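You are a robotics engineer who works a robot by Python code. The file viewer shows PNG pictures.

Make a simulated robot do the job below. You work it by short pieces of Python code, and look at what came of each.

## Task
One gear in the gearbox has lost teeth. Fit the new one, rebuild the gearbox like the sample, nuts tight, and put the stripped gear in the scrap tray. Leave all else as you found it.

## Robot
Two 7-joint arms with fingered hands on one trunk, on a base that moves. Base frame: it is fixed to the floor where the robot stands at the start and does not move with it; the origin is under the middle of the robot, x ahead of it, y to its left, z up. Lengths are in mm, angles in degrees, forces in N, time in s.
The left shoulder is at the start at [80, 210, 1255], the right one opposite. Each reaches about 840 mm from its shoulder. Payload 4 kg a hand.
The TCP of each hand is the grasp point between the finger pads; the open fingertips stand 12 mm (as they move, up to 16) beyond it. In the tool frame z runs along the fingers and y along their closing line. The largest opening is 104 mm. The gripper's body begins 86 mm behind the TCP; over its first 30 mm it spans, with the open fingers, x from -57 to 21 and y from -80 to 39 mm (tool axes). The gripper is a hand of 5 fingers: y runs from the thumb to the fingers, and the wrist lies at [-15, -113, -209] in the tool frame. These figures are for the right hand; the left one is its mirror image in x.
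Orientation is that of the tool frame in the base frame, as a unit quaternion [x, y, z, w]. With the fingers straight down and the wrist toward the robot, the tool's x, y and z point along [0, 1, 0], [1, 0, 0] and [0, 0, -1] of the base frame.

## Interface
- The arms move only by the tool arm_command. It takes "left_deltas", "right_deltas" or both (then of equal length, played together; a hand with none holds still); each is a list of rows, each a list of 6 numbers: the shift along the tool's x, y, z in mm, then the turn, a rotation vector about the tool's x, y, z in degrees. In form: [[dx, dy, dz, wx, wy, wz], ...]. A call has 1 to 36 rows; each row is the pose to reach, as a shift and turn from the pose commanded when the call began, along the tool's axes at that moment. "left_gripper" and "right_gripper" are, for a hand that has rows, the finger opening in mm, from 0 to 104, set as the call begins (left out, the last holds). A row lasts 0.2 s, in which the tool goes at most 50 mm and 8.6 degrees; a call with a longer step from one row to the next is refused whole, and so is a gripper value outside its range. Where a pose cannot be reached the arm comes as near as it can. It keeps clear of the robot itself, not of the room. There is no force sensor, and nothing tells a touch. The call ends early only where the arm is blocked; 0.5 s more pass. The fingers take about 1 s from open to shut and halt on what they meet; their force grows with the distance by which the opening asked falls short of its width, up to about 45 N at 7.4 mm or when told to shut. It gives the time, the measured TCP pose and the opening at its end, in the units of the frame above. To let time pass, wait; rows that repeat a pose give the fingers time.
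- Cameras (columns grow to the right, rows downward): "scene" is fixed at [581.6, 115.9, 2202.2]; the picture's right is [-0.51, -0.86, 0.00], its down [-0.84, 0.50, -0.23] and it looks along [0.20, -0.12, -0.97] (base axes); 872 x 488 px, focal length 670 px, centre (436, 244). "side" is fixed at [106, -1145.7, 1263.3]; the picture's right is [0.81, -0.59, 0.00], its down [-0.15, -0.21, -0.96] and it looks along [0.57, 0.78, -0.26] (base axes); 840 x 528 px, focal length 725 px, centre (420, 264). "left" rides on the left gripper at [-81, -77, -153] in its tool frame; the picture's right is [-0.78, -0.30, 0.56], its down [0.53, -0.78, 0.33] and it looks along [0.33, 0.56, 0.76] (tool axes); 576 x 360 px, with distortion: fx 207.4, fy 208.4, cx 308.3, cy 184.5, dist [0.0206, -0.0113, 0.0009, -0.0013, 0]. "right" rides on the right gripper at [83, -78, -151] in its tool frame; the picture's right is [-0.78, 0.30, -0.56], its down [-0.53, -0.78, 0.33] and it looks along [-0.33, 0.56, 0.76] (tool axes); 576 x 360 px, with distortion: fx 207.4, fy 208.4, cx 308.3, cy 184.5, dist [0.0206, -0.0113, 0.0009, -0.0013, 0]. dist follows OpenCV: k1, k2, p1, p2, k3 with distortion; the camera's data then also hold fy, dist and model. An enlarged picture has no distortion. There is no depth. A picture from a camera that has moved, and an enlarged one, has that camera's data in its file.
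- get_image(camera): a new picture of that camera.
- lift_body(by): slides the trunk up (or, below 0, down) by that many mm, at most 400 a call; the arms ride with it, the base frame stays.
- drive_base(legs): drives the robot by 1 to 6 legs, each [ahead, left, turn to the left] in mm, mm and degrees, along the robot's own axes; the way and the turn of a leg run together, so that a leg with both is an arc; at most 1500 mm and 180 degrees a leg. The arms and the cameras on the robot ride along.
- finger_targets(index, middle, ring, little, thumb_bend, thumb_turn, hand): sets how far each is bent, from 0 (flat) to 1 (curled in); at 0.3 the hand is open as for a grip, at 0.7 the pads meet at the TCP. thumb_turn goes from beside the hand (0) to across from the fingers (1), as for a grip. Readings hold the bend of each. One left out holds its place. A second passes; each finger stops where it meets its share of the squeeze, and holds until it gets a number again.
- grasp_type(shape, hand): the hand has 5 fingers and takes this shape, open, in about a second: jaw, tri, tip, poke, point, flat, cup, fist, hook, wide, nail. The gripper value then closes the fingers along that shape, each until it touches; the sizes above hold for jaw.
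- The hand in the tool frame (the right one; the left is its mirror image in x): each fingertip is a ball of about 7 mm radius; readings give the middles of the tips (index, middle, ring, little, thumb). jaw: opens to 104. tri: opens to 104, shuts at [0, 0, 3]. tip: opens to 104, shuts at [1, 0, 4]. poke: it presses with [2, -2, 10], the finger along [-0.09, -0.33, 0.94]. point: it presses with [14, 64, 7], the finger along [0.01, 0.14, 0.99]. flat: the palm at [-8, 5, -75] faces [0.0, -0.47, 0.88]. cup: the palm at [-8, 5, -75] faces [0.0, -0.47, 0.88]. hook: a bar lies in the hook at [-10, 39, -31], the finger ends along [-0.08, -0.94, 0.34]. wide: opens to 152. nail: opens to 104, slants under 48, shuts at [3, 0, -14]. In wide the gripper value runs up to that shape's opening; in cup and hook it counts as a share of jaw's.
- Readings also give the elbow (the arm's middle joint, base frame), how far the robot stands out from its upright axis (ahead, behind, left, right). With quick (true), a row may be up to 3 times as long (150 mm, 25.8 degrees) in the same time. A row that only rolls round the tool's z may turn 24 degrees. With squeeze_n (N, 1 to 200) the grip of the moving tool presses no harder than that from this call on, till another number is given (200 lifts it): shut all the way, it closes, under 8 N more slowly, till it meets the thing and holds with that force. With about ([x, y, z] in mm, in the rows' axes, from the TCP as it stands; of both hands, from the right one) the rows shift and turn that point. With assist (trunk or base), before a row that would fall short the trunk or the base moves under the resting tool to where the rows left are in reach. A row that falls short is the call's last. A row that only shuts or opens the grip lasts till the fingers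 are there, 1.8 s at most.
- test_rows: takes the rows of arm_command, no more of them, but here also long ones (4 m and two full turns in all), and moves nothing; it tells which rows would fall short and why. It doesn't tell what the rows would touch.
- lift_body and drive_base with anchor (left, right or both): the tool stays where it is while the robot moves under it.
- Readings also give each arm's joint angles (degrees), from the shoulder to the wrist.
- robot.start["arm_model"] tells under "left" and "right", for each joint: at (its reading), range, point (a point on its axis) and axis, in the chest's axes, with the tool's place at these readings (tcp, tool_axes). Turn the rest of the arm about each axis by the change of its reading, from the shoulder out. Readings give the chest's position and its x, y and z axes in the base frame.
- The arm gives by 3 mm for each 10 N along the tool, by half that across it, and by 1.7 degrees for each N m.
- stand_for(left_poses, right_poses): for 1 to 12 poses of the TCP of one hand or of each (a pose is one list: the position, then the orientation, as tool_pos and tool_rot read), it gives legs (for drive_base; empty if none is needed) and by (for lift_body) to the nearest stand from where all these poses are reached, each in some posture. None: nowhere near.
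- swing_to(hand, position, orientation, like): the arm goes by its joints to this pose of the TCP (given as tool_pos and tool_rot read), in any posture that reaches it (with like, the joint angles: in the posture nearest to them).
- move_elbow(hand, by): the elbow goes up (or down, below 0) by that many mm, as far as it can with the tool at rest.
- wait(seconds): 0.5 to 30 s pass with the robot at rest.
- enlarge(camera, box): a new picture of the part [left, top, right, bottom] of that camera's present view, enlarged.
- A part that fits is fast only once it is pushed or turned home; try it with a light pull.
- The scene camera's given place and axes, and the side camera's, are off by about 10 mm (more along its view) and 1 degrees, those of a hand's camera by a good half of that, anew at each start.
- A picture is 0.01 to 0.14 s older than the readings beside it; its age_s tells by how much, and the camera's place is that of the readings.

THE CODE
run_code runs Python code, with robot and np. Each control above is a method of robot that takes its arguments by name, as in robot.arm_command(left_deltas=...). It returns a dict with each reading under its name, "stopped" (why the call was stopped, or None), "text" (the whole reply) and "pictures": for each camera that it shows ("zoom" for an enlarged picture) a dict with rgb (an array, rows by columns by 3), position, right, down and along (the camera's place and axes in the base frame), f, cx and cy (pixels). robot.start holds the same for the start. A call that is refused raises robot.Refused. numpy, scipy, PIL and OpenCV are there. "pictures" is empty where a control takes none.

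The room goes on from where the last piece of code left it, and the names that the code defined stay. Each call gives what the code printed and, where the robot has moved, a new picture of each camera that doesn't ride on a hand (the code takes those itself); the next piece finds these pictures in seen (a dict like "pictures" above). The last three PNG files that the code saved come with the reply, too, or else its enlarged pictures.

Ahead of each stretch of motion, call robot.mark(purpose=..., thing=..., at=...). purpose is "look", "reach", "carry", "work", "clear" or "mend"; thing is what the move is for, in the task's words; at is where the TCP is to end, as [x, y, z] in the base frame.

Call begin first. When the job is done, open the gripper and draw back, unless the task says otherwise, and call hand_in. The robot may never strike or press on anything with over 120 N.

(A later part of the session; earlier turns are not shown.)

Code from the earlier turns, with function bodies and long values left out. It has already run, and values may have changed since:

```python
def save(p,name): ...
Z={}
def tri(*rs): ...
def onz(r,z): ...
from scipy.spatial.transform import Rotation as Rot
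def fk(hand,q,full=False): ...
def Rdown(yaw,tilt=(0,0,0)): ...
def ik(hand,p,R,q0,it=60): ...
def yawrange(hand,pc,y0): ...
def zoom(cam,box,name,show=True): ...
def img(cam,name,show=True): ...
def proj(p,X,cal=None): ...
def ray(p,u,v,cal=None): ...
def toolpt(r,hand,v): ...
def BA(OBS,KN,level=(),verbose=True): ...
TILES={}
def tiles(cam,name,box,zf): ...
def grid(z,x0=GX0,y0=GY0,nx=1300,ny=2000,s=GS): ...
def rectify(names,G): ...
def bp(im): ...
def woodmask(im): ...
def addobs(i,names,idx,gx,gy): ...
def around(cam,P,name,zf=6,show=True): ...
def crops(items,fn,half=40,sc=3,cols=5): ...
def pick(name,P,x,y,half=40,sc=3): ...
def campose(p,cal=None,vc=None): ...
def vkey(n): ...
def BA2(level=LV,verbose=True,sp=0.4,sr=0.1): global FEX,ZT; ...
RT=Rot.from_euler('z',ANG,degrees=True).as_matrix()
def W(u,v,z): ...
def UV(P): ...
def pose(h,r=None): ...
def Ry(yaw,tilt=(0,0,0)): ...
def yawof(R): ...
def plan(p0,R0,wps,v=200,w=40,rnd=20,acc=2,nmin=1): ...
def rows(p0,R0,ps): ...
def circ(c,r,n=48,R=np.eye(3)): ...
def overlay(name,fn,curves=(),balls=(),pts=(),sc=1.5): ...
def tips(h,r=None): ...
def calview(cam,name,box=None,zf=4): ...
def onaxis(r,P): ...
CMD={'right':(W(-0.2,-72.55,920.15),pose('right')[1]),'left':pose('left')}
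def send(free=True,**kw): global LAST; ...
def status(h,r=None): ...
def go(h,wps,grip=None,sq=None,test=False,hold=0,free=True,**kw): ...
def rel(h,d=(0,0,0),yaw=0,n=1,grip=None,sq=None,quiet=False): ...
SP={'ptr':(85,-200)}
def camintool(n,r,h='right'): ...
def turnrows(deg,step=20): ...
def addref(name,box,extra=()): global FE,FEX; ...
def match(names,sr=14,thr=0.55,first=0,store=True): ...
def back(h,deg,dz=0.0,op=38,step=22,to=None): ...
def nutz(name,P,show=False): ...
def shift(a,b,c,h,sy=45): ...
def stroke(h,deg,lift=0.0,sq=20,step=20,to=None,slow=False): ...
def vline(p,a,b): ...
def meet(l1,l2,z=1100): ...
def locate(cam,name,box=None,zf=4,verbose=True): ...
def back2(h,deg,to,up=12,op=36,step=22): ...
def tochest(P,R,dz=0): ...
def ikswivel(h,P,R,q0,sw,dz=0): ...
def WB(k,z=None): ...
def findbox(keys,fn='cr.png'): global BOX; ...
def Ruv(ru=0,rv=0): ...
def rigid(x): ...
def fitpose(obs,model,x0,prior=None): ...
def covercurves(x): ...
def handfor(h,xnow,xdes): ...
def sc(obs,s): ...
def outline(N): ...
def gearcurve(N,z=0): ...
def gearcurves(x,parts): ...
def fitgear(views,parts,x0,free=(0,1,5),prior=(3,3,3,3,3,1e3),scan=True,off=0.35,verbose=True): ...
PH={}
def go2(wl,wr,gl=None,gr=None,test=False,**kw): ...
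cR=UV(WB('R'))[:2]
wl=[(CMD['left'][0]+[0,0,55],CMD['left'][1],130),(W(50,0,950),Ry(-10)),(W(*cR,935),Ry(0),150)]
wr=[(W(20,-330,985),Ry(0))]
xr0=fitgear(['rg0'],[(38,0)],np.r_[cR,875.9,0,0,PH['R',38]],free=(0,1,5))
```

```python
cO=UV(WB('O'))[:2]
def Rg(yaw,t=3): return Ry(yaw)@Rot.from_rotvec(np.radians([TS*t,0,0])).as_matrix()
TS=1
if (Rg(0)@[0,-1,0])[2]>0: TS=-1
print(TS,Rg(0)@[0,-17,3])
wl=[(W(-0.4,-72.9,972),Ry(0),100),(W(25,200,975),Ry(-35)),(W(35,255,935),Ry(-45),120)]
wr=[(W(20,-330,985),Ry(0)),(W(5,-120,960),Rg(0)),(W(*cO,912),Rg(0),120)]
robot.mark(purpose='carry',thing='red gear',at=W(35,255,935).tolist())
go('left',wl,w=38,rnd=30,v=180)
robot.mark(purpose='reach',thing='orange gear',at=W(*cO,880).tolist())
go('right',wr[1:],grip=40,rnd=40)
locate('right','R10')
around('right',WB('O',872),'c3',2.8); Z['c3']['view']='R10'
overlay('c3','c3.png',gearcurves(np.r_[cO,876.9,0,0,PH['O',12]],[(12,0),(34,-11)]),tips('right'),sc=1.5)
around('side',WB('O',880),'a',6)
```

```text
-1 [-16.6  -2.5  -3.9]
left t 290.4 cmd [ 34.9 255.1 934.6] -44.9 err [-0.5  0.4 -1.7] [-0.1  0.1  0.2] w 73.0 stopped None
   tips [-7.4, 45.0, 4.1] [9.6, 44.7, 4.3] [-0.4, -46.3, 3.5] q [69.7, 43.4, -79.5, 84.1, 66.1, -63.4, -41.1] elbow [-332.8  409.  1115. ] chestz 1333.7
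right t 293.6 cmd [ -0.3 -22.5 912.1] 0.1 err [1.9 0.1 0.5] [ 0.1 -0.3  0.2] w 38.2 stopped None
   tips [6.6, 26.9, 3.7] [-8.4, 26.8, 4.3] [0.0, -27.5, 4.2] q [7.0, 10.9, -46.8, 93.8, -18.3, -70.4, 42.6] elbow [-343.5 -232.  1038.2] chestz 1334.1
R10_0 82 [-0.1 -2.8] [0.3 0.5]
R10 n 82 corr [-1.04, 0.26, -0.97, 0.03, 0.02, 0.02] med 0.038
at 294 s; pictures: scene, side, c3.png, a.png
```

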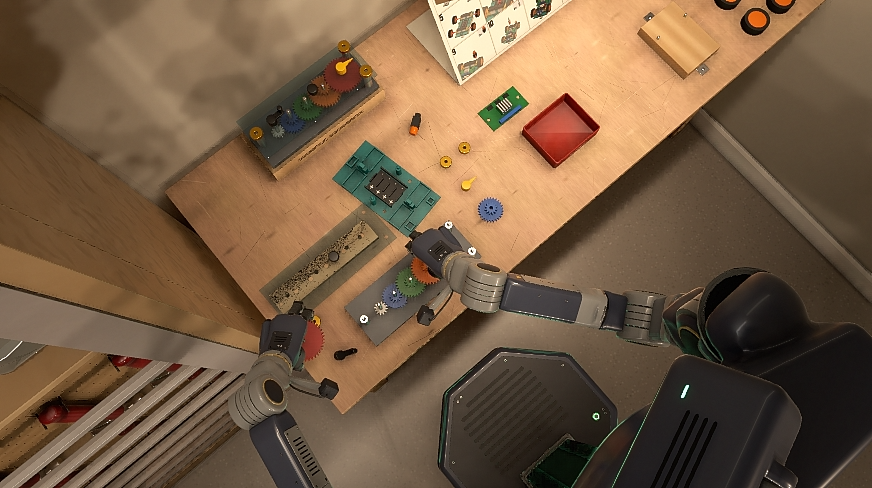

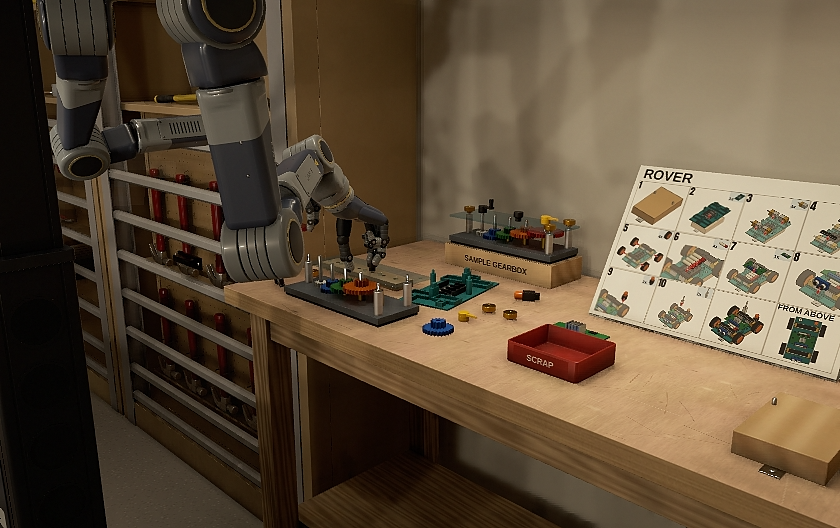

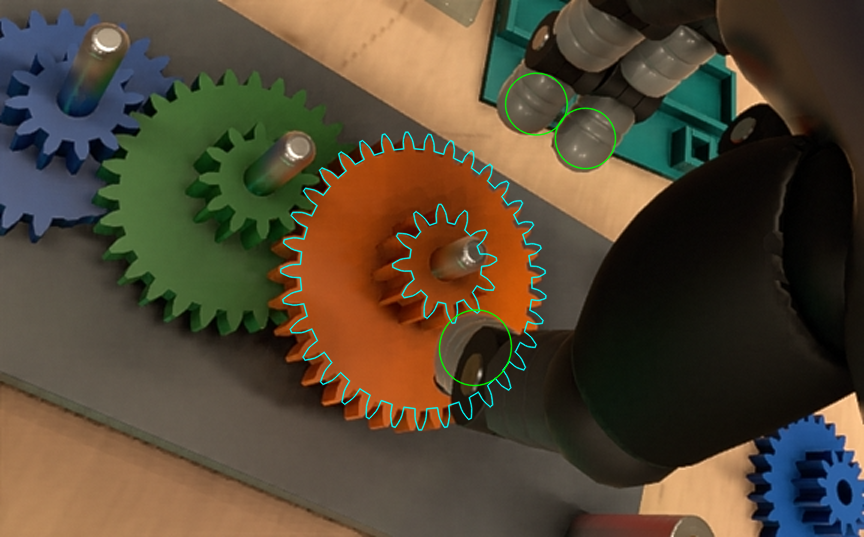

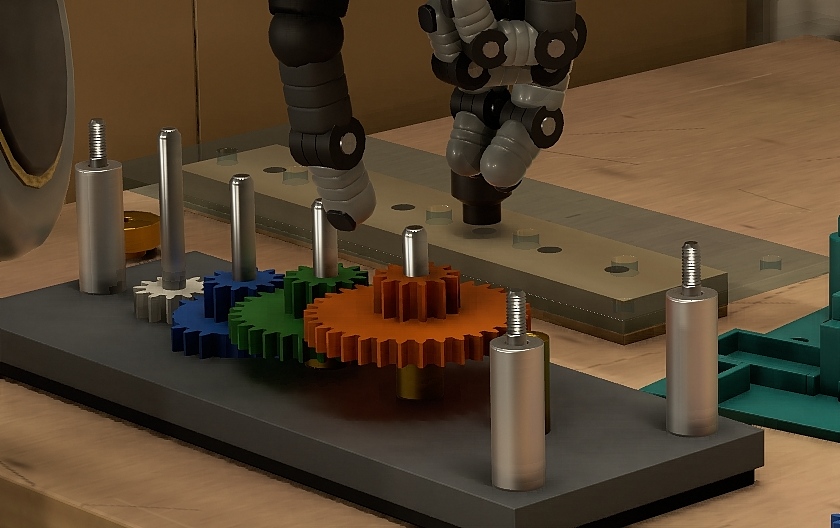

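```python
go('right',[(W(cO[0]-1.2,cO[1]-0.1,895),Rg(15.2),50),(W(cO[0]-1.2,cO[1]-0.1,879.2),Rg(15.2),40)],rnd=0)
rel('right',grip=20.5,sq=20)
around('side',WB('O',875),'a',9); overlay('a','a.png',[],tips('right'),sc=1.2)
locate('right','R11'); around('right',WB('O',872),'o0',3.2); Z['o0']['view']='R11'
x=fitgear(['o0'],[(12,0),(34,-11)],np.r_[cO,876.9,0,0,PH['O',12]],scan=6)
overlay('o0','o0.png',gearcurves(x,[(12,0),(34,-11)]),sc=1.5)
```

```text
right t 294.9 cmd [ -1.9 -22.7 878.9] 15.2 err [ 0.  -0.4 -1.4] [-0.2  0.2  0. ] w 38.2 stopped None
   tips [6.6, 26.9, 3.7] [-8.4, 26.8, 4.3] [0.0, -27.5, 4.2] q [13.3, 6.4, -45.4, 90.9, -8.4, -57.3, 20.2] elbow [-368.2 -231.2 1035.7] chestz 1334.1
right t 295.8 cmd [ -1.9 -22.7 878.9] 15.2 err [-0.3 -0.3 -1.2] [-0.   0.2  0. ] w 21.5 stopped None
   tips [9.8, 17.3, 3.9] [-9.3, 16.6, 4.6] [0.2, -16.4, 3.8] q [13.3, 6.4, -45.5, 90.9, -8.4, -57.4, 20.2] elbow [-368.2 -231.2 1035.7] chestz 1334.1
R11_0 114 [-0.7 -2.3] [0.7 0.9]
R11 n 114 corr [0.34, 0.36, -0.35, -0.01, 0.11, 0.02] med 0.042
gear [(12, 0), (34, -11)] [-0.88, -21.78, 876.9, 0.0, 0.0, -0.68] score 0.591
at 296 s; pictures: scene, side, a.png, o0.png
```

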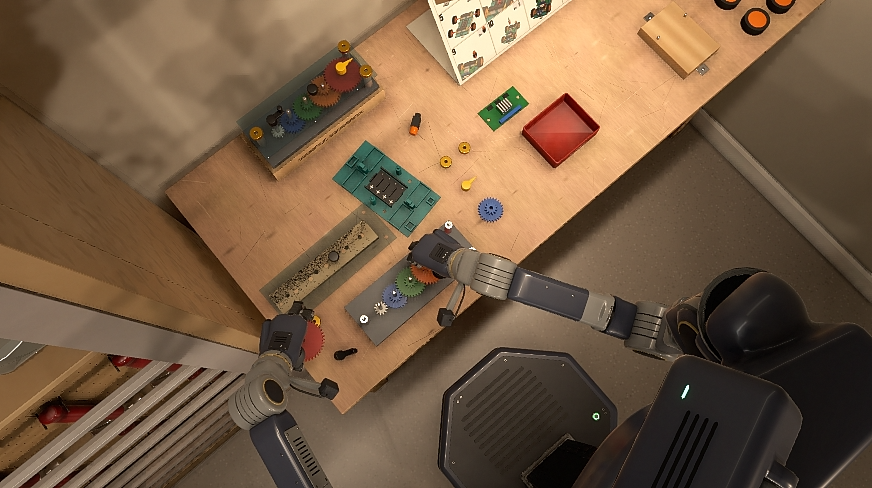

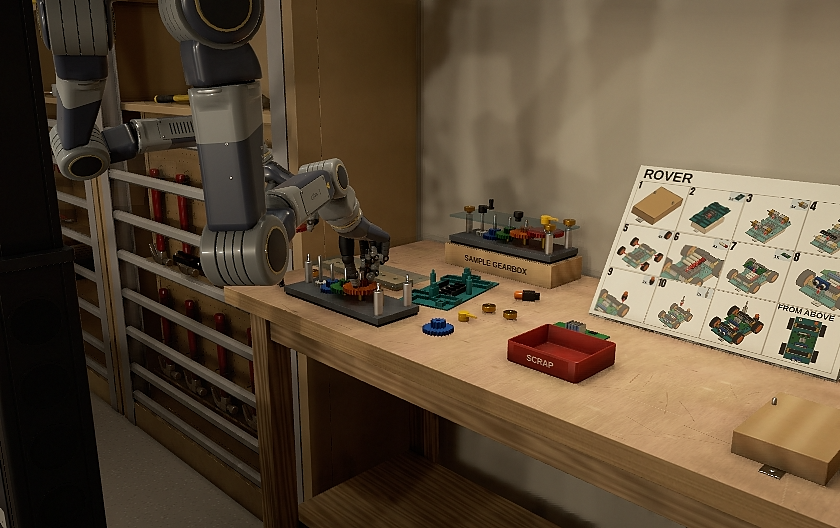

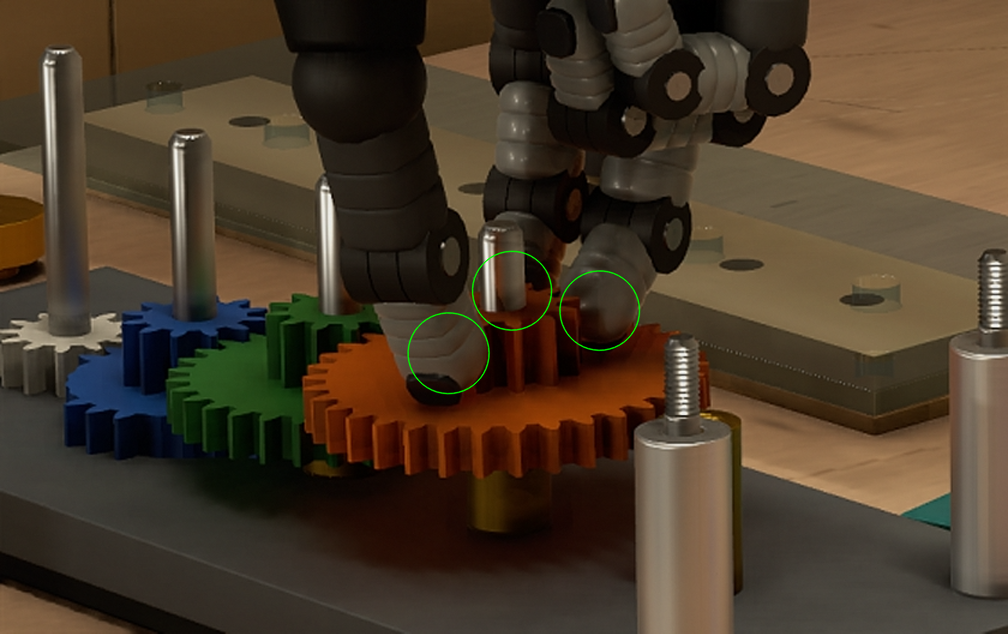

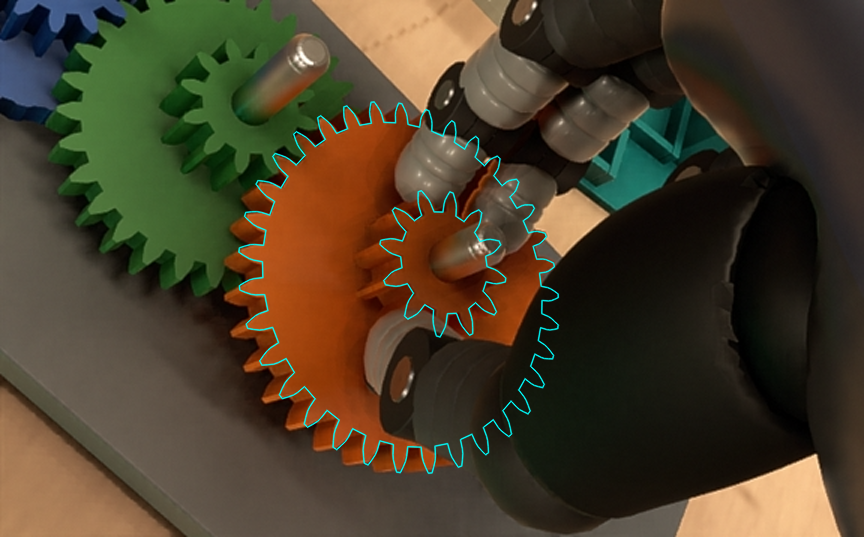

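```python
SP['O']=(80,-300); SP['G']=(-10,-300)
robot.mark(purpose='carry',thing='orange gear',at=W(80,-300,840).tolist())
p,R=CMD['right']; p=p+RT@[0.6,0,0]
go('right',[(p+[0,0,12],R,25),(p+[0,0,42],R,40)],free=False,rnd=0)
around('side',WB('O',885),'a',8)
locate('right','R12'); around('right',WB('O',914),'o1',3.2); Z['o1']['view']='R12'
x=fitgear(['o1'],[(12,0),(34,-11)],np.r_[cO,918.9,0,0,PH['O',12]],scan=10)
x=fitgear(['o1'],[(12,0),(34,-11)],x,free=(0,1,2,3,4,5),scan=False,prior=(3,3,1,3,3,100))
overlay('o1','o1.png',gearcurves(x,[(12,0),(34,-11)])+[circ(WB(k),2.5) for k in 'BGO'],sc=1.5)
overlay('a','a.png',gearcurves(x,[(12,0),(34,-11)]),sc=1.2)
```

```text
right t 298.3 cmd [ -1.3 -22.7 920.9] 15.2 err [-0.2 -0.1  1. ] [-0.1  0.1  0. ] w 21.5 stopped None
   tips [7.9, 16.8, 4.2] [-9.3, 16.6, 4.6] [0.5, -16.9, 3.2] q [12.2, 9.1, -45.1, 96.9, -6.6, -65.4, 20.0] elbow [-353.7 -234.1 1036.4] chestz 1334.1
R12_0 136 [-2.2 -1.6] [0.6 0.6]
R12 n 136 corr [0.39, -0.61, -1.3, 0.0, 0.01, -0.06] med 0.042
gear [(12, 0), (34, -11)] [0.14, -22.24, 918.9, 0.0, 0.0, -0.48] score 0.618
gear [(12, 0), (34, -11)] [0.23, -22.41, 918.58, 0.83, -0.32, -0.17] score 0.626
at 298 s; pictures: scene, side, o1.png, a.png
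```

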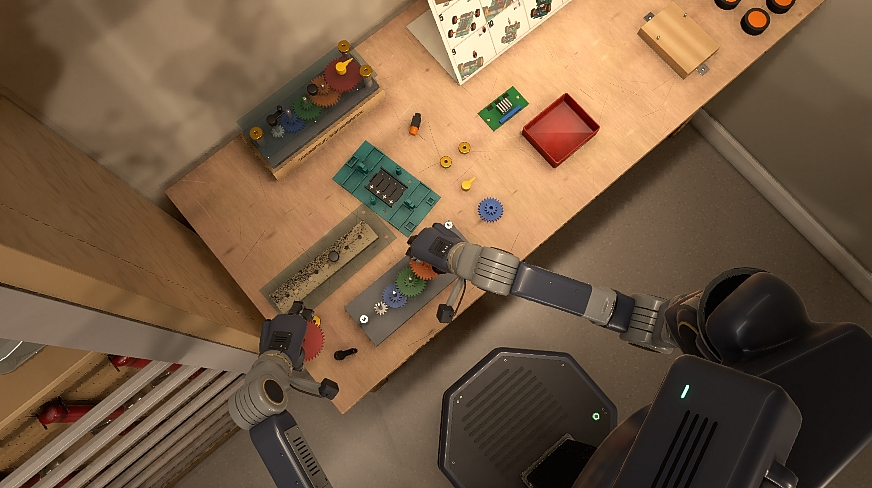

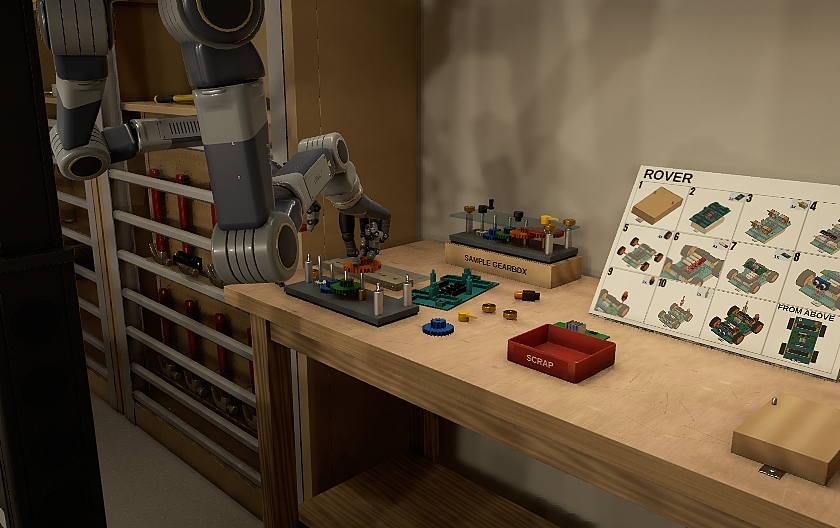

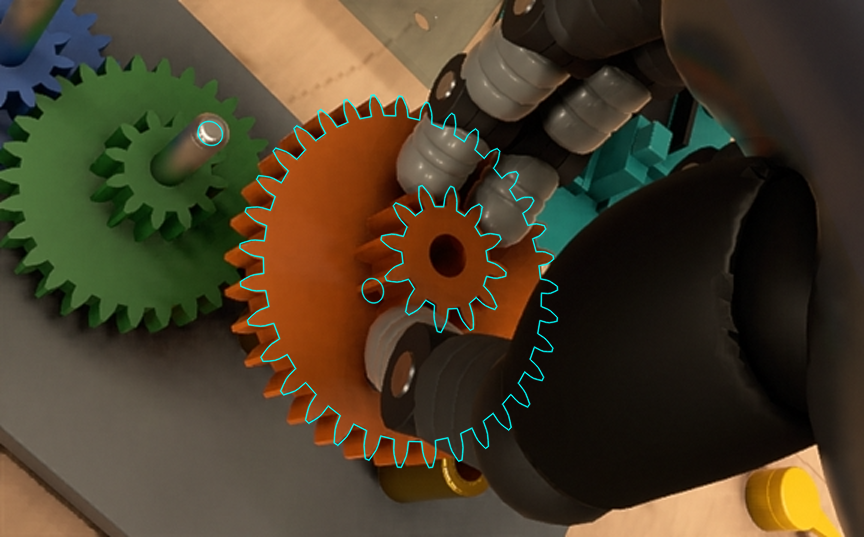

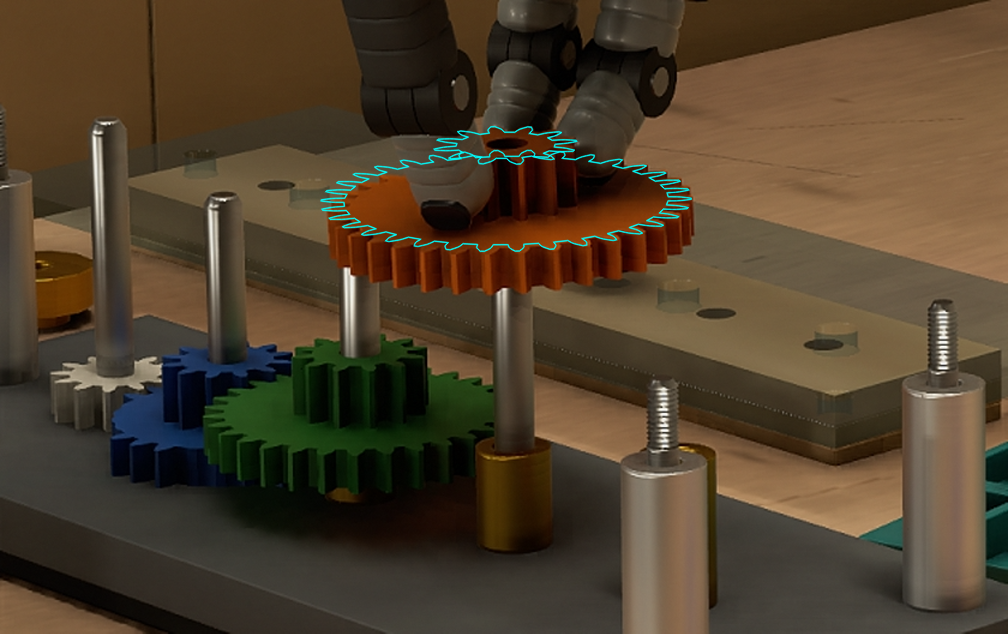

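```python
go('right',[(W(5,-40,938),Rg(15.2),120),(W(65,-260,925),Rg(15.2)),(W(80,-300,875),Rg(15.2),150),(W(80,-300,840.3),Rg(15.2),70)],rnd=30,v=220)
around('side',W(80,-300,835),'a',8)
x=np.array([81.3,-299.7,838.3,0,0,0]); overlay('a','a.png',gearcurves(x,[(12,0),(34,-11)]),sc=1.2)
```

```text
right t 301.2 cmd [  79.7 -299.9  840.6] 15.3 err [-1.3  0.6  1.2] [0.2 0.  0.2] w 21.2 stopped None
   tips [8.2, 18.1, 3.0] [-9.3, 16.6, 4.6] [0.5, -16.9, 3.2] q [40.5, 19.1, -27.2, 68.9, 33.2, -52.7, -39.8] elbow [-331.  -272.4 1046.8] chestz 1335.0
at 301 s; pictures: scene, side, a.png
```

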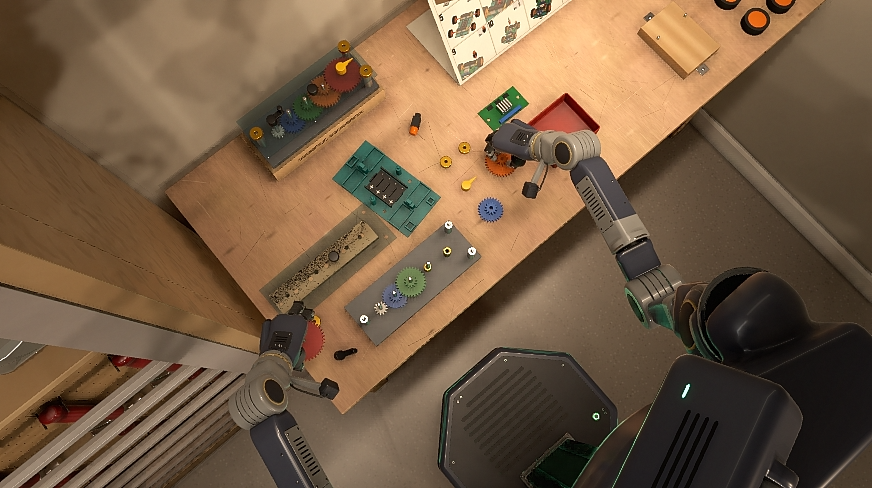

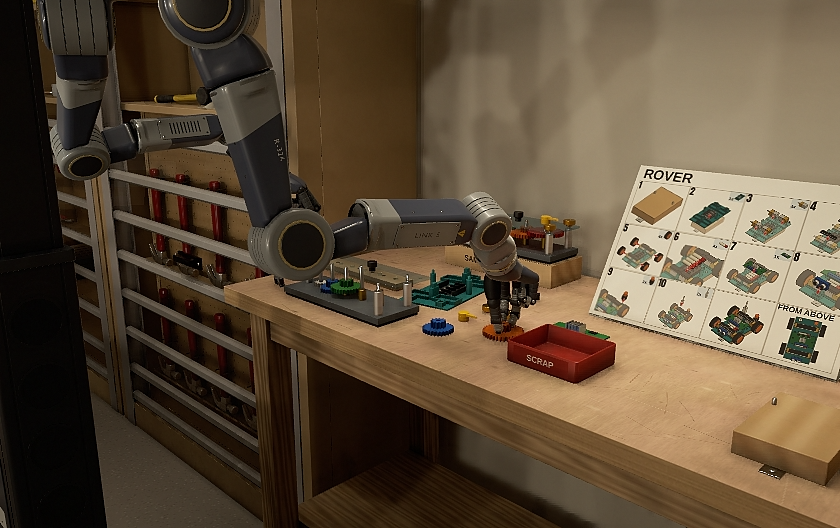

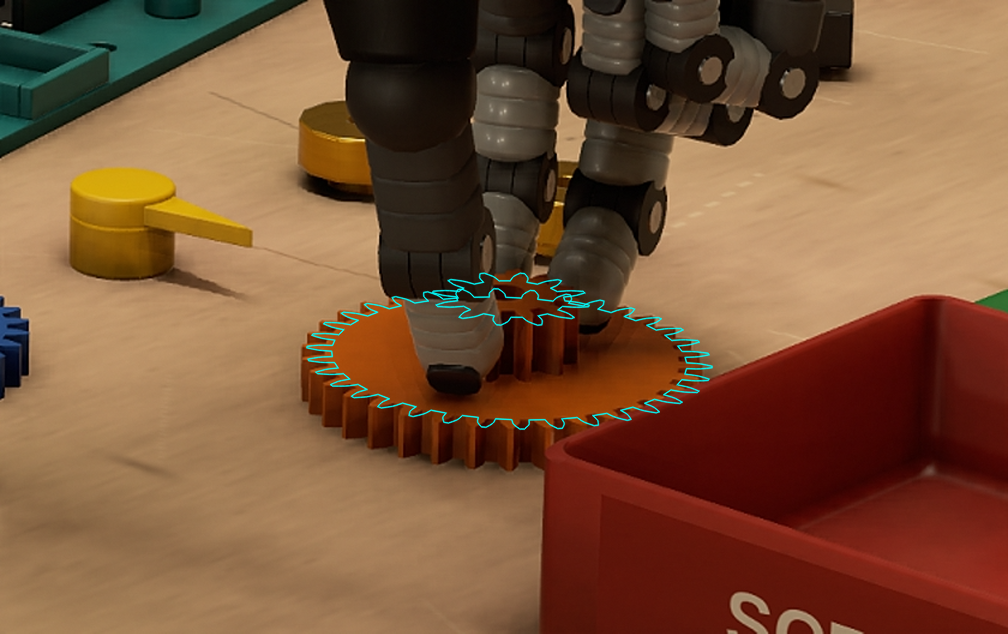

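```python
robot.mark(purpose='clear',thing='orange gear',at=W(80,-300,885).tolist())
rel('right',grip=38,quiet=True)
cG=UV(WB('G'))[:2]
robot.mark(purpose='reach',thing='green gear',at=W(*cG,869).tolist())
go('right',[(W(80,-300,890),Rg(15),150),(W(20,-120,945),Rg(15)),(W(cG[0]-1,cG[1]-4,935),Rg(14.5)),(W(cG[0]-1,cG[1],905),Rg(14.5),120),(W(cG[0]-1,cG[1],869.3),Rg(14.5),60)],rnd=20,v=220)
around('side',WB('G',870),'a',8); overlay('a','a.png',[],tips('right'),sc=1.2)
around('right',WB('G',862),'b',3.2)
```

```text
right t 306.1 cmd [ -1.8  23.6 869.2] 14.5 err [ 0.8  0.2 -0.4] [-0.2 -0.1 -0.1] w 38.6 stopped None
   tips [9.6, 25.7, 4.0] [-8.6, 25.6, 3.8] [0.3, -26.5, 3.3] q [4.8, 12.8, -49.0, 84.2, -12.2, -58.3, 35.1] elbow [-332.7 -233.5 1038.6] chestz 1333.8
at 306 s; pictures: scene, side, a.png, b.png
```

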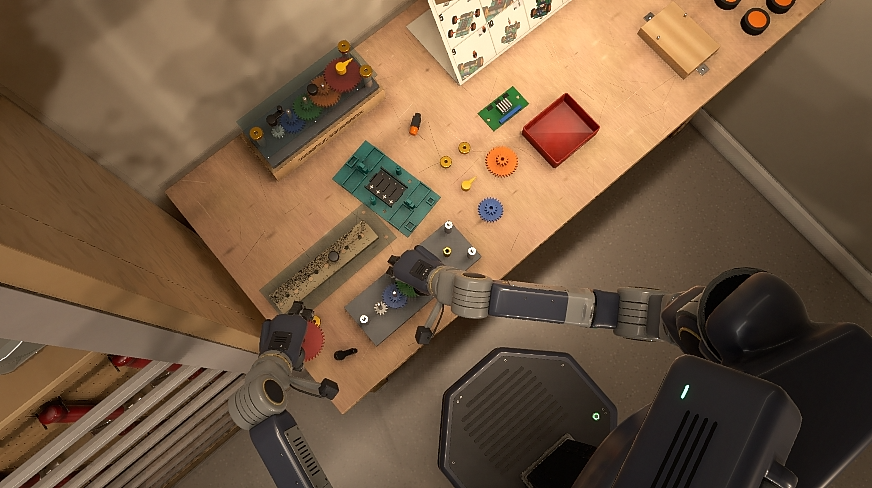

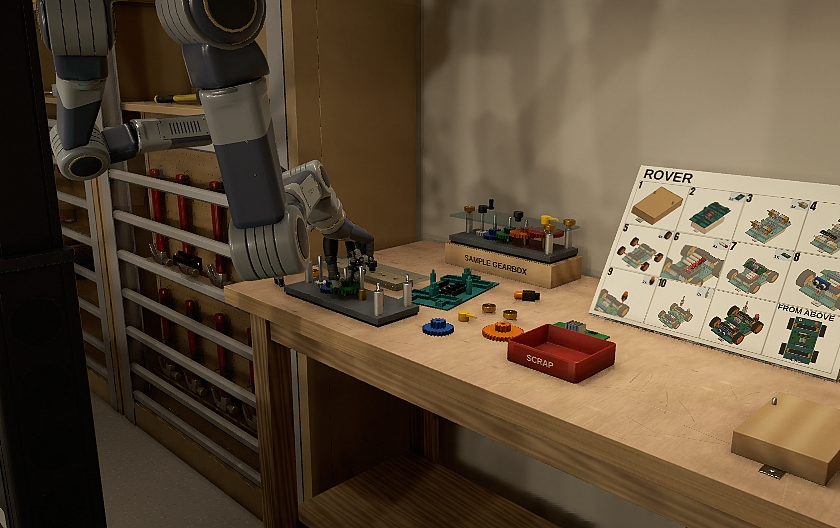

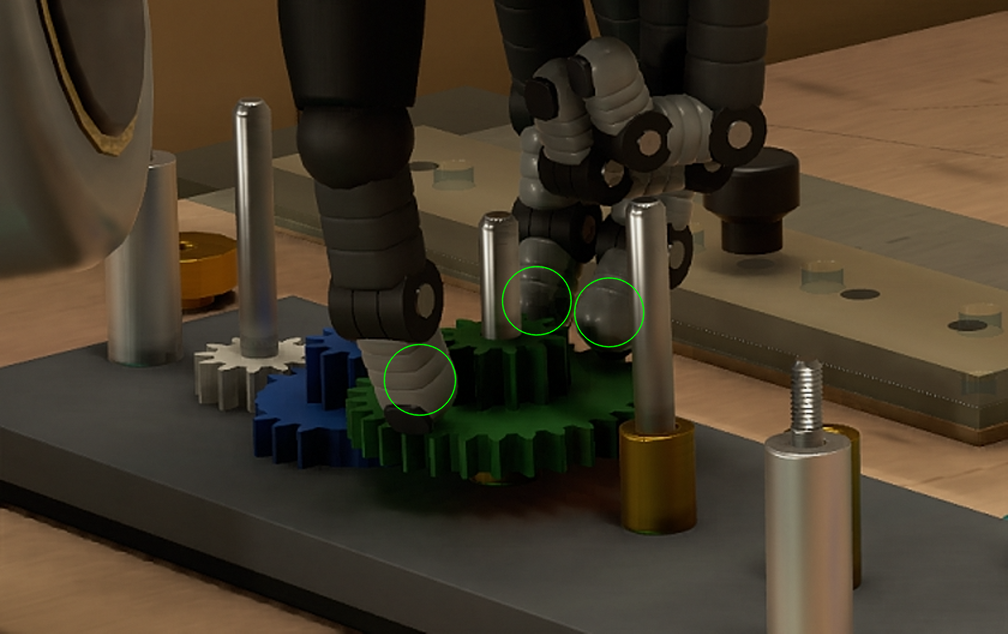

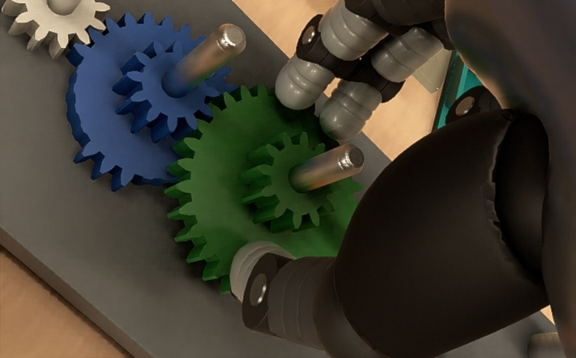

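```python
around('side',WB('O',870),'p0',10)
overlay('p0','p0.png',[circ(WB('O',z),r) for z,r in ((892,2.5),(903,2.5),(857.9,7.5),(836.9,7.5))]+[circ(WB('G'),2.5),circ(WB('R',867.9),7.5)],sc=1.5)
print(onaxis(ray('a',646/1.2,202/1.2),WB('O')),onaxis(ray('a',497/1.2,215/1.2),WB('G')))
img('left','b')
```

```text
(np.float64(903.4589751238974), np.float64(0.3053619869944333)) (np.float64(891.89781047667), np.float64(0.21581196127210467))
at 306 s; pictures: p0.png, b.png
```

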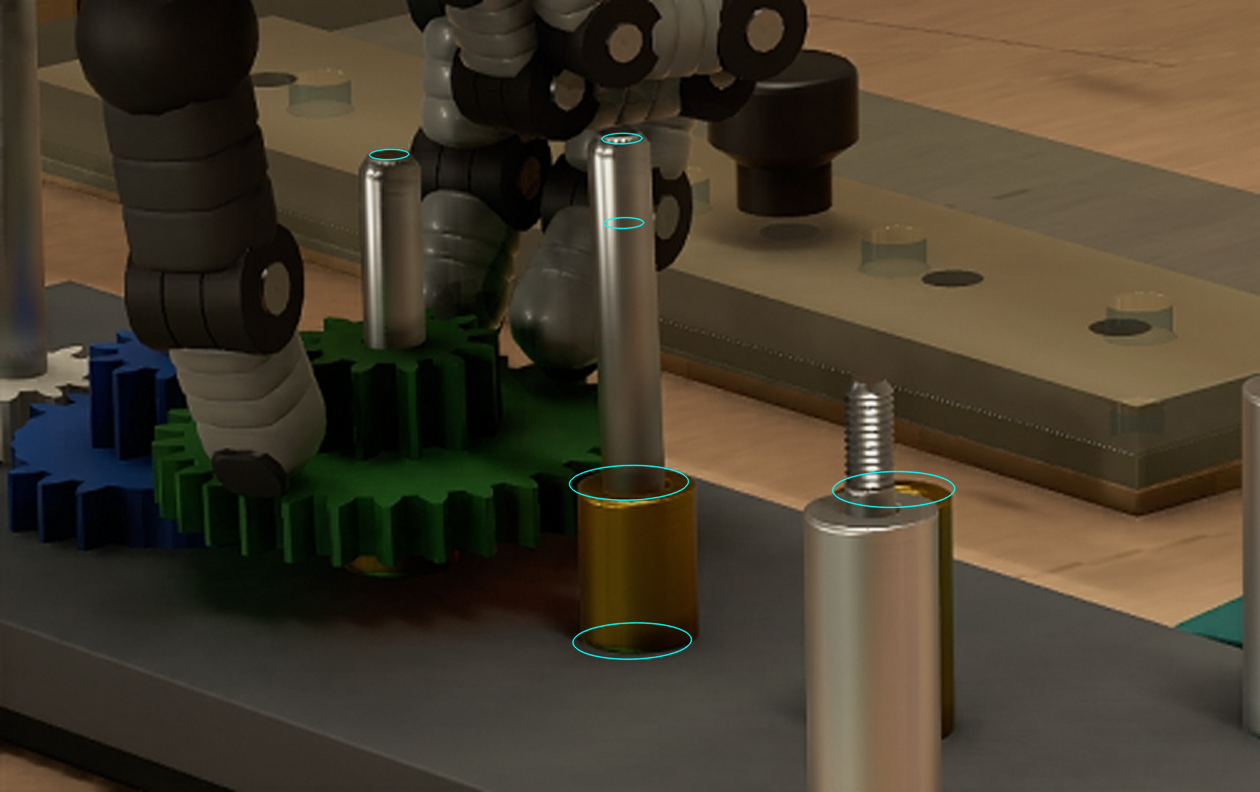

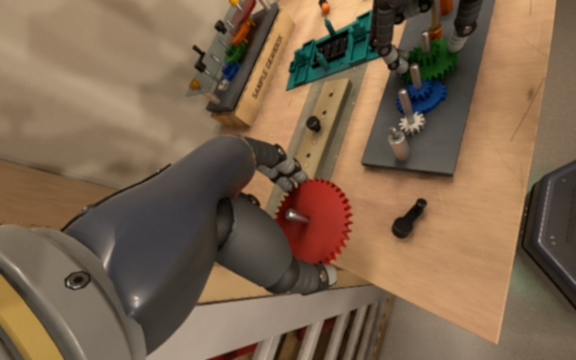

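```python
xo=np.array([0.23,-22.41,918.58,0.83,-0.32,-0.17])
oc,Rc=campose(Z['o1']); og,Rgr=rigid(xo); GEAR_IN_CAM=(Rc.T@(og-oc),Rc.T@Rgr)
def anchor(view,name,pts):
    """shift a located view so that known points (world point, pixel) fit too"""
    for P,uv in pts: print('  anchor off',UV(onz(ray(name,*uv),P[2]))-UV(P))
def expected(view):
    oc,Rc=campose(Z[TILES[view][0]]); o=oc+Rc@GEAR_IN_CAM[0]; R=Rc@GEAR_IN_CAM[1]; n=R[:,2]@RT
    return UV(o),np.degrees([-n[1],n[0]])
locate('right','R13'); around('right',WB('G',862),'g0',3.2,False); Z['g0']['view']='R13'
xg=fitgear(['g0'],[(12,0),(30,-11)],np.r_[cG,866.9,0,0,PH['G',12]],scan=8)
xb=fitgear(['g0'],[(12,0),(26,-11)],np.r_[UV(WB('B'))[:2],856.9,0,0,PH['B',12]],scan=8)
print('free gear would sit at',expected('R13'),'pin at',cG, 'first grasp',expected('R11'))
overlay('g0','g0.png',gearcurves(xg,[(12,0),(30,-11)])+[circ(WB(k),2.5) for k in 'BG'],sc=1.5)
```

```text
R13_0 129 [ 0.4 -1.6] [0.3 0.5]
R13 n 129 corr [0.16, 0.17, -0.54, 0.0, 0.02, 0.1] med 0.04
gear [(12, 0), (30, -11)] [-1.11, 23.12, 866.9, 0.0, 0.0, -0.2] score 0.576
gear [(12, 0), (26, -11)] [-1.53, 65.45, 856.9, 0.0, 0.0, 5.5] score 0.573
free gear would sit at (array([  0. ,  24. , 867.1]), array([ 0.9, -0.4])) pin at [-1.  23.5] first grasp (array([ -1.4, -22.5, 876.7]), array([ 0.8, -0.2]))
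at 306 s; pictures: g0.png
```

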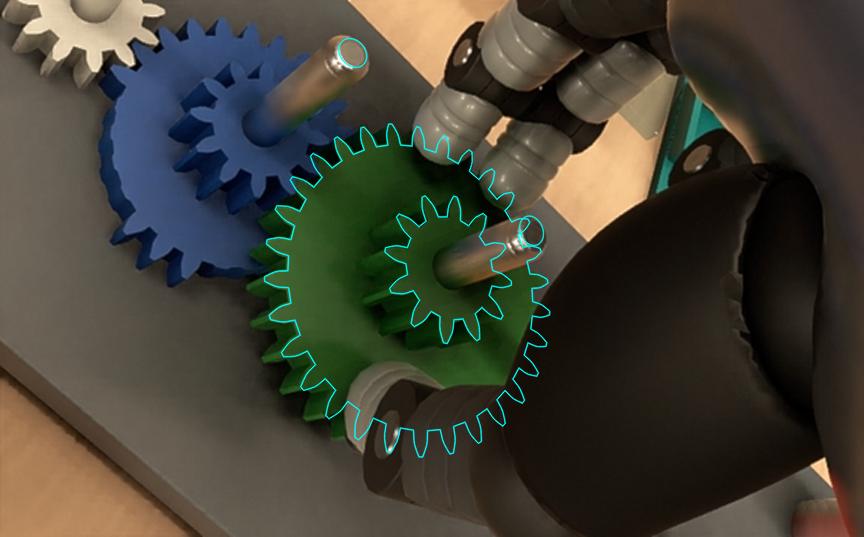

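```python
rel('right',(-1.1,-0.7,0),n=1,grip=20.5,sq=20)
robot.mark(purpose='carry',thing='green gear',at=W(-10,-300,840).tolist())
rel('right',(-0.5,0,7),n=3)
def pincheck(k,name,N,zg,ph):
    locate('right',name,verbose=False); around('right',WB(k,zg),'g0',3.2,False); Z['g0']['view']=name
    x=fitgear(['g0'],[(12,0),(N,-11)],np.r_[UV(WB(k))[:2],zg,0,0,ph],scan=8)
    print('free gear would sit at',expected(name),'pin at',UV(WB(k)))
    around('side',WB(k,880),'p0',10,False)
    overlay('g0','g0.png',gearcurves(x,[(12,0),(N,-11)])+[circ(WB(j),2.5) for j in 'IBG'],sc=1.5)
    overlay('p0','p0.png',[circ(WB(j),2.5) for j in 'IBGO']+gearcurves(x,[(12,0),(N,-11)]),sc=1.3); return x
x=pincheck('G','R14',30,873.9,-0.3)
```

```text
right t 306.8 cmd [ -2.9  22.9 869.2] 14.5 err [ 0.6  0.  -0.1] [-0.   0.2 -0.2] w 25.7 stopped None
   tips [8.7, 20.3, 4.7] [-8.8, 19.3, 4.2] [0.4, -21.0, 2.6] q [4.9, 12.6, -49.0, 84.5, -12.3, -58.5, 35.0] elbow [-334.1 -230.3 1038.5] chestz 1333.8
right t 307.9 cmd [ -3.4  22.9 876.2] 14.5 err [ 1.5 -0.  -1.7] [-0.1  0.1 -0. ] w 20.9 stopped None
   tips [8.3, 17.5, 2.9] [-8.6, 15.7, 4.1] [0.4, -16.5, 2.9] q [4.8, 12.7, -48.9, 85.5, -12.0, -59.6, 34.7] elbow [-333.5 -231.3 1037.8] chestz 1333.8
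R14_0 131 [1.  1.7] [0.4 0.8]
gear [(12, 0), (30, -11)] [-1.48, 24.5, 873.9, 0.0, 0.0, -2.17] score 0.582
free gear would sit at (array([ -1.3,  24. , 873.4]), array([ 0.9, -0.4])) pin at [ -1.   23.5 892. ]
at 308 s; pictures: scene, side, g0.png, p0.png
```

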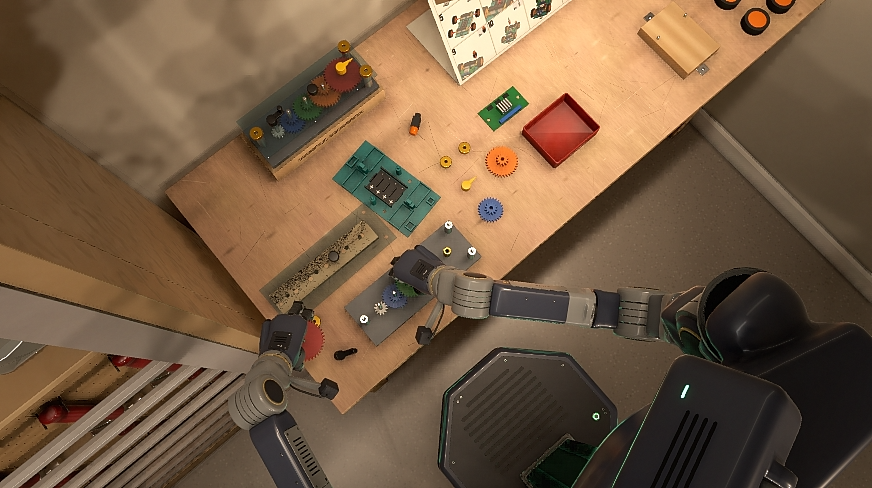

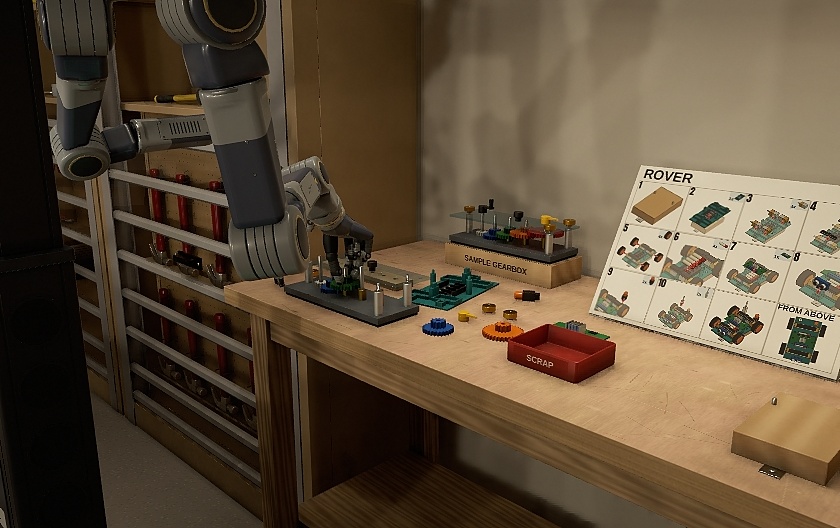

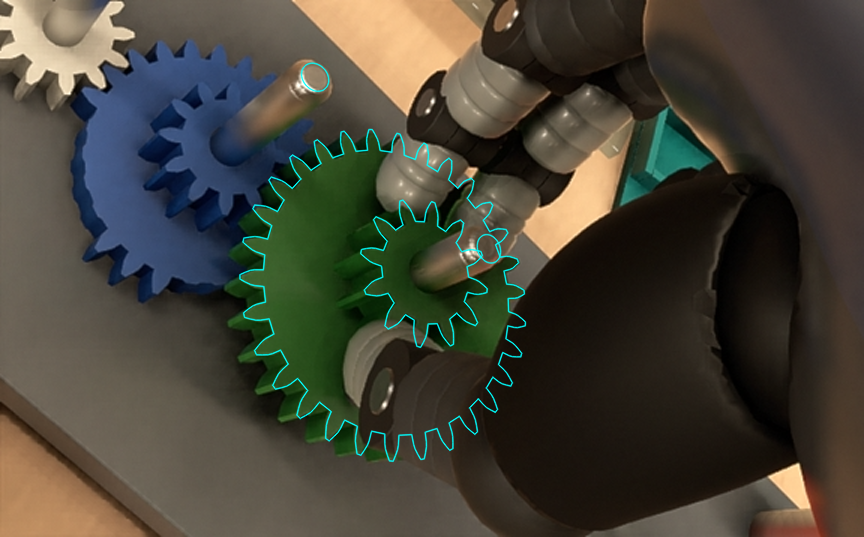

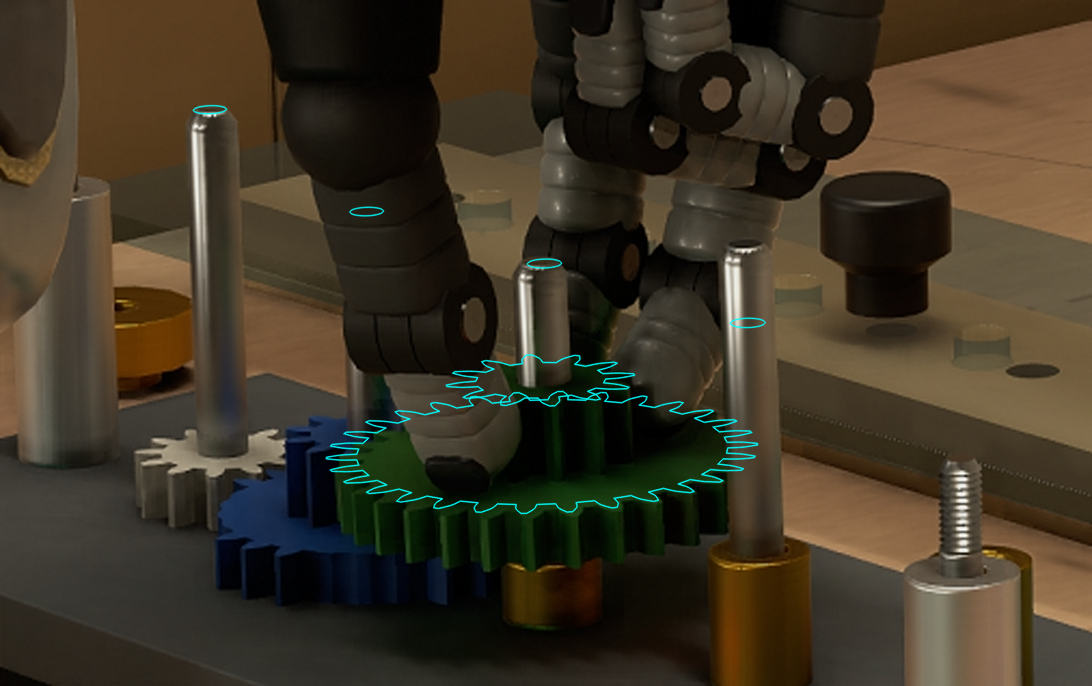

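```python
rel('right',(0.0,-0.4,9),n=3)
x=pincheck('G','R15',30,882.7,-2)
```

```text
right t 309.0 cmd [ -3.4  22.5 885.2] 14.5 err [ 0.3  0.1 -1.1] [ 0.1 -0.   0.1] w 22.2 stopped None
   tips [8.4, 16.9, 3.0] [-8.6, 15.7, 4.1] [0.2, -17.5, 3.2] q [4.9, 12.9, -48.7, 87.1, -11.6, -61.2, 33.9] elbow [-334.  -231.3 1036. ] chestz 1333.8
R15_0 134 [0.8 1.1] [0.3 0.5]
gear [(12, 0), (30, -11)] [-1.65, 22.96, 882.7, 0.0, 0.0, -0.97] score 0.588
free gear would sit at (array([ -1.3,  22.8, 882.6]), array([ 0.9, -0.4])) pin at [ -1.   23.5 892. ]
at 309 s; pictures: scene, side, g0.png, p0.png
```

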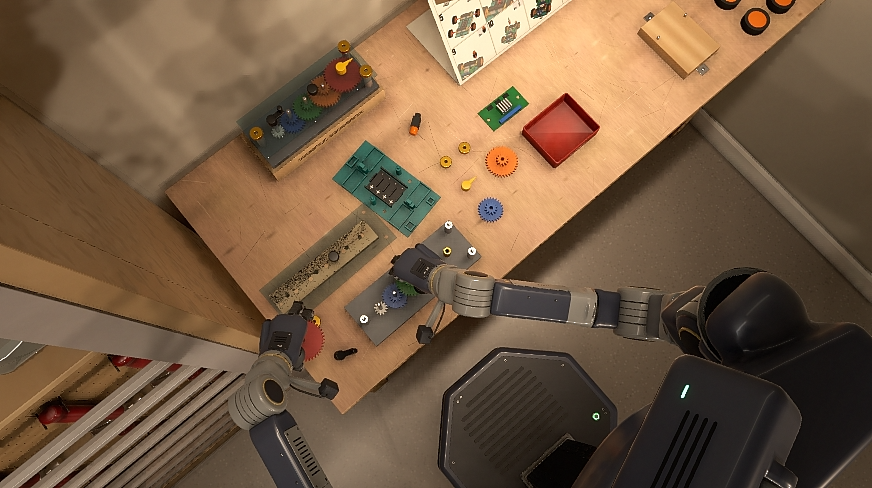

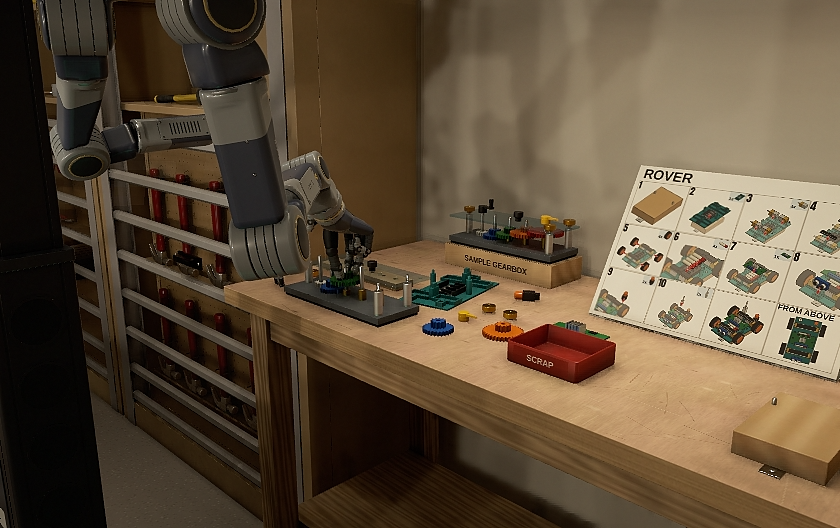

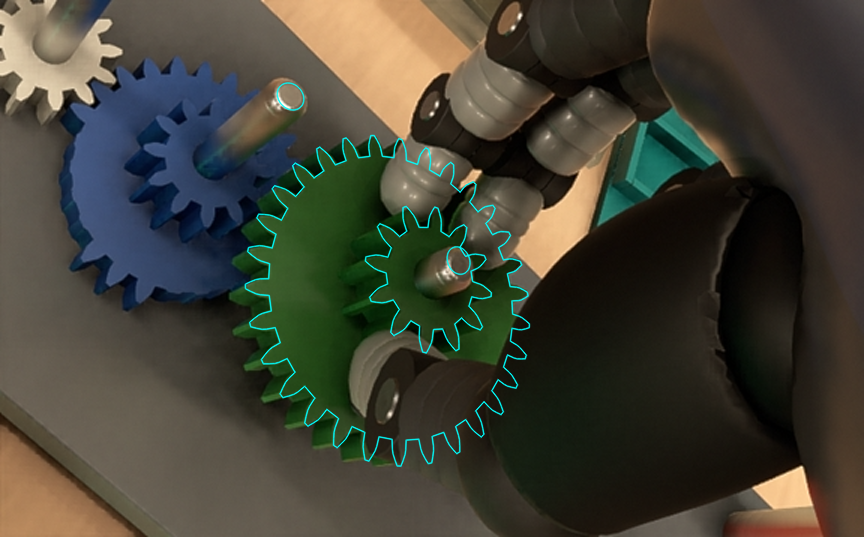

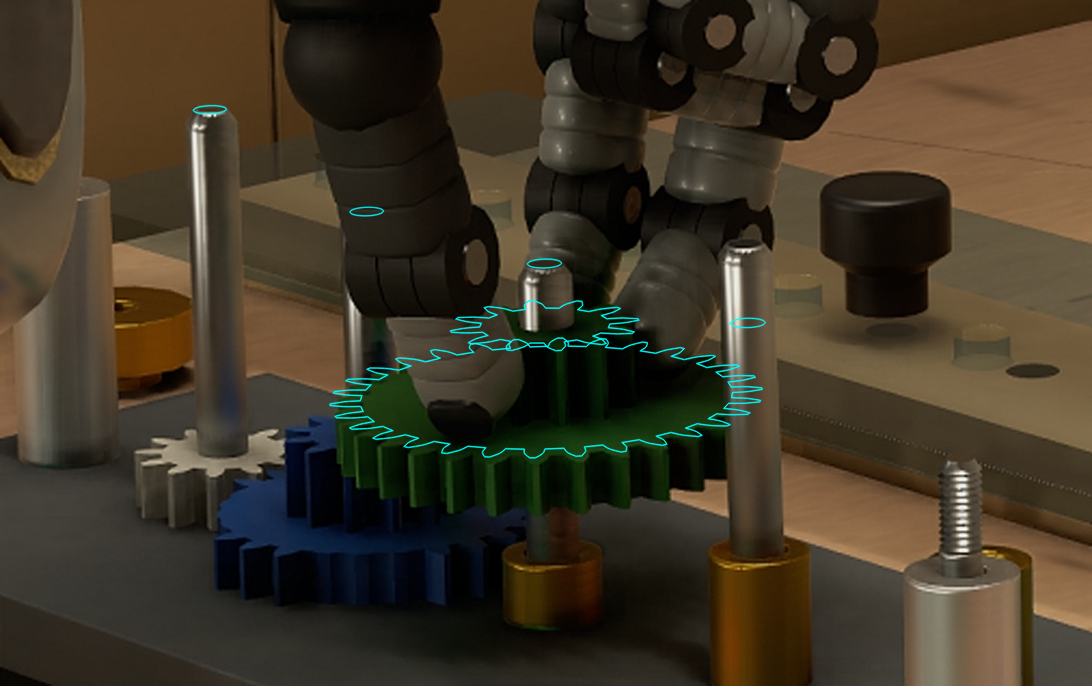

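```python
p,R=CMD['right']; p=p+RT@[0.2,0.3,0]
go('right',[(p+[0,0,33],R,30),(p+[0,0,56],R,70)],free=False,rnd=0)
around('side',WB('G',885),'p0',7,False); overlay('p0','p0.png',[circ(WB(j),2.5) for j in 'IBGO'],sc=1.2)
zg=onaxis(ray('p0',*proj(Z['p0'],WB('G'))),WB('G'))
```

```text
right t 311.4 cmd [ -3.2  22.8 941.2] 14.5 err [-0.7 -0.4 -1.3] [ 0.1 -0.   0.1] w 20.7 stopped None
   tips [9.0, 17.0, 3.9] [-8.6, 15.7, 4.1] [0.2, -17.5, 3.2] q [3.4, 16.4, -47.6, 95.0, -8.6, -71.6, 32.4] elbow [-315.8 -230.4 1040.8] chestz 1333.8
at 311 s; pictures: scene, side, p0.png
```

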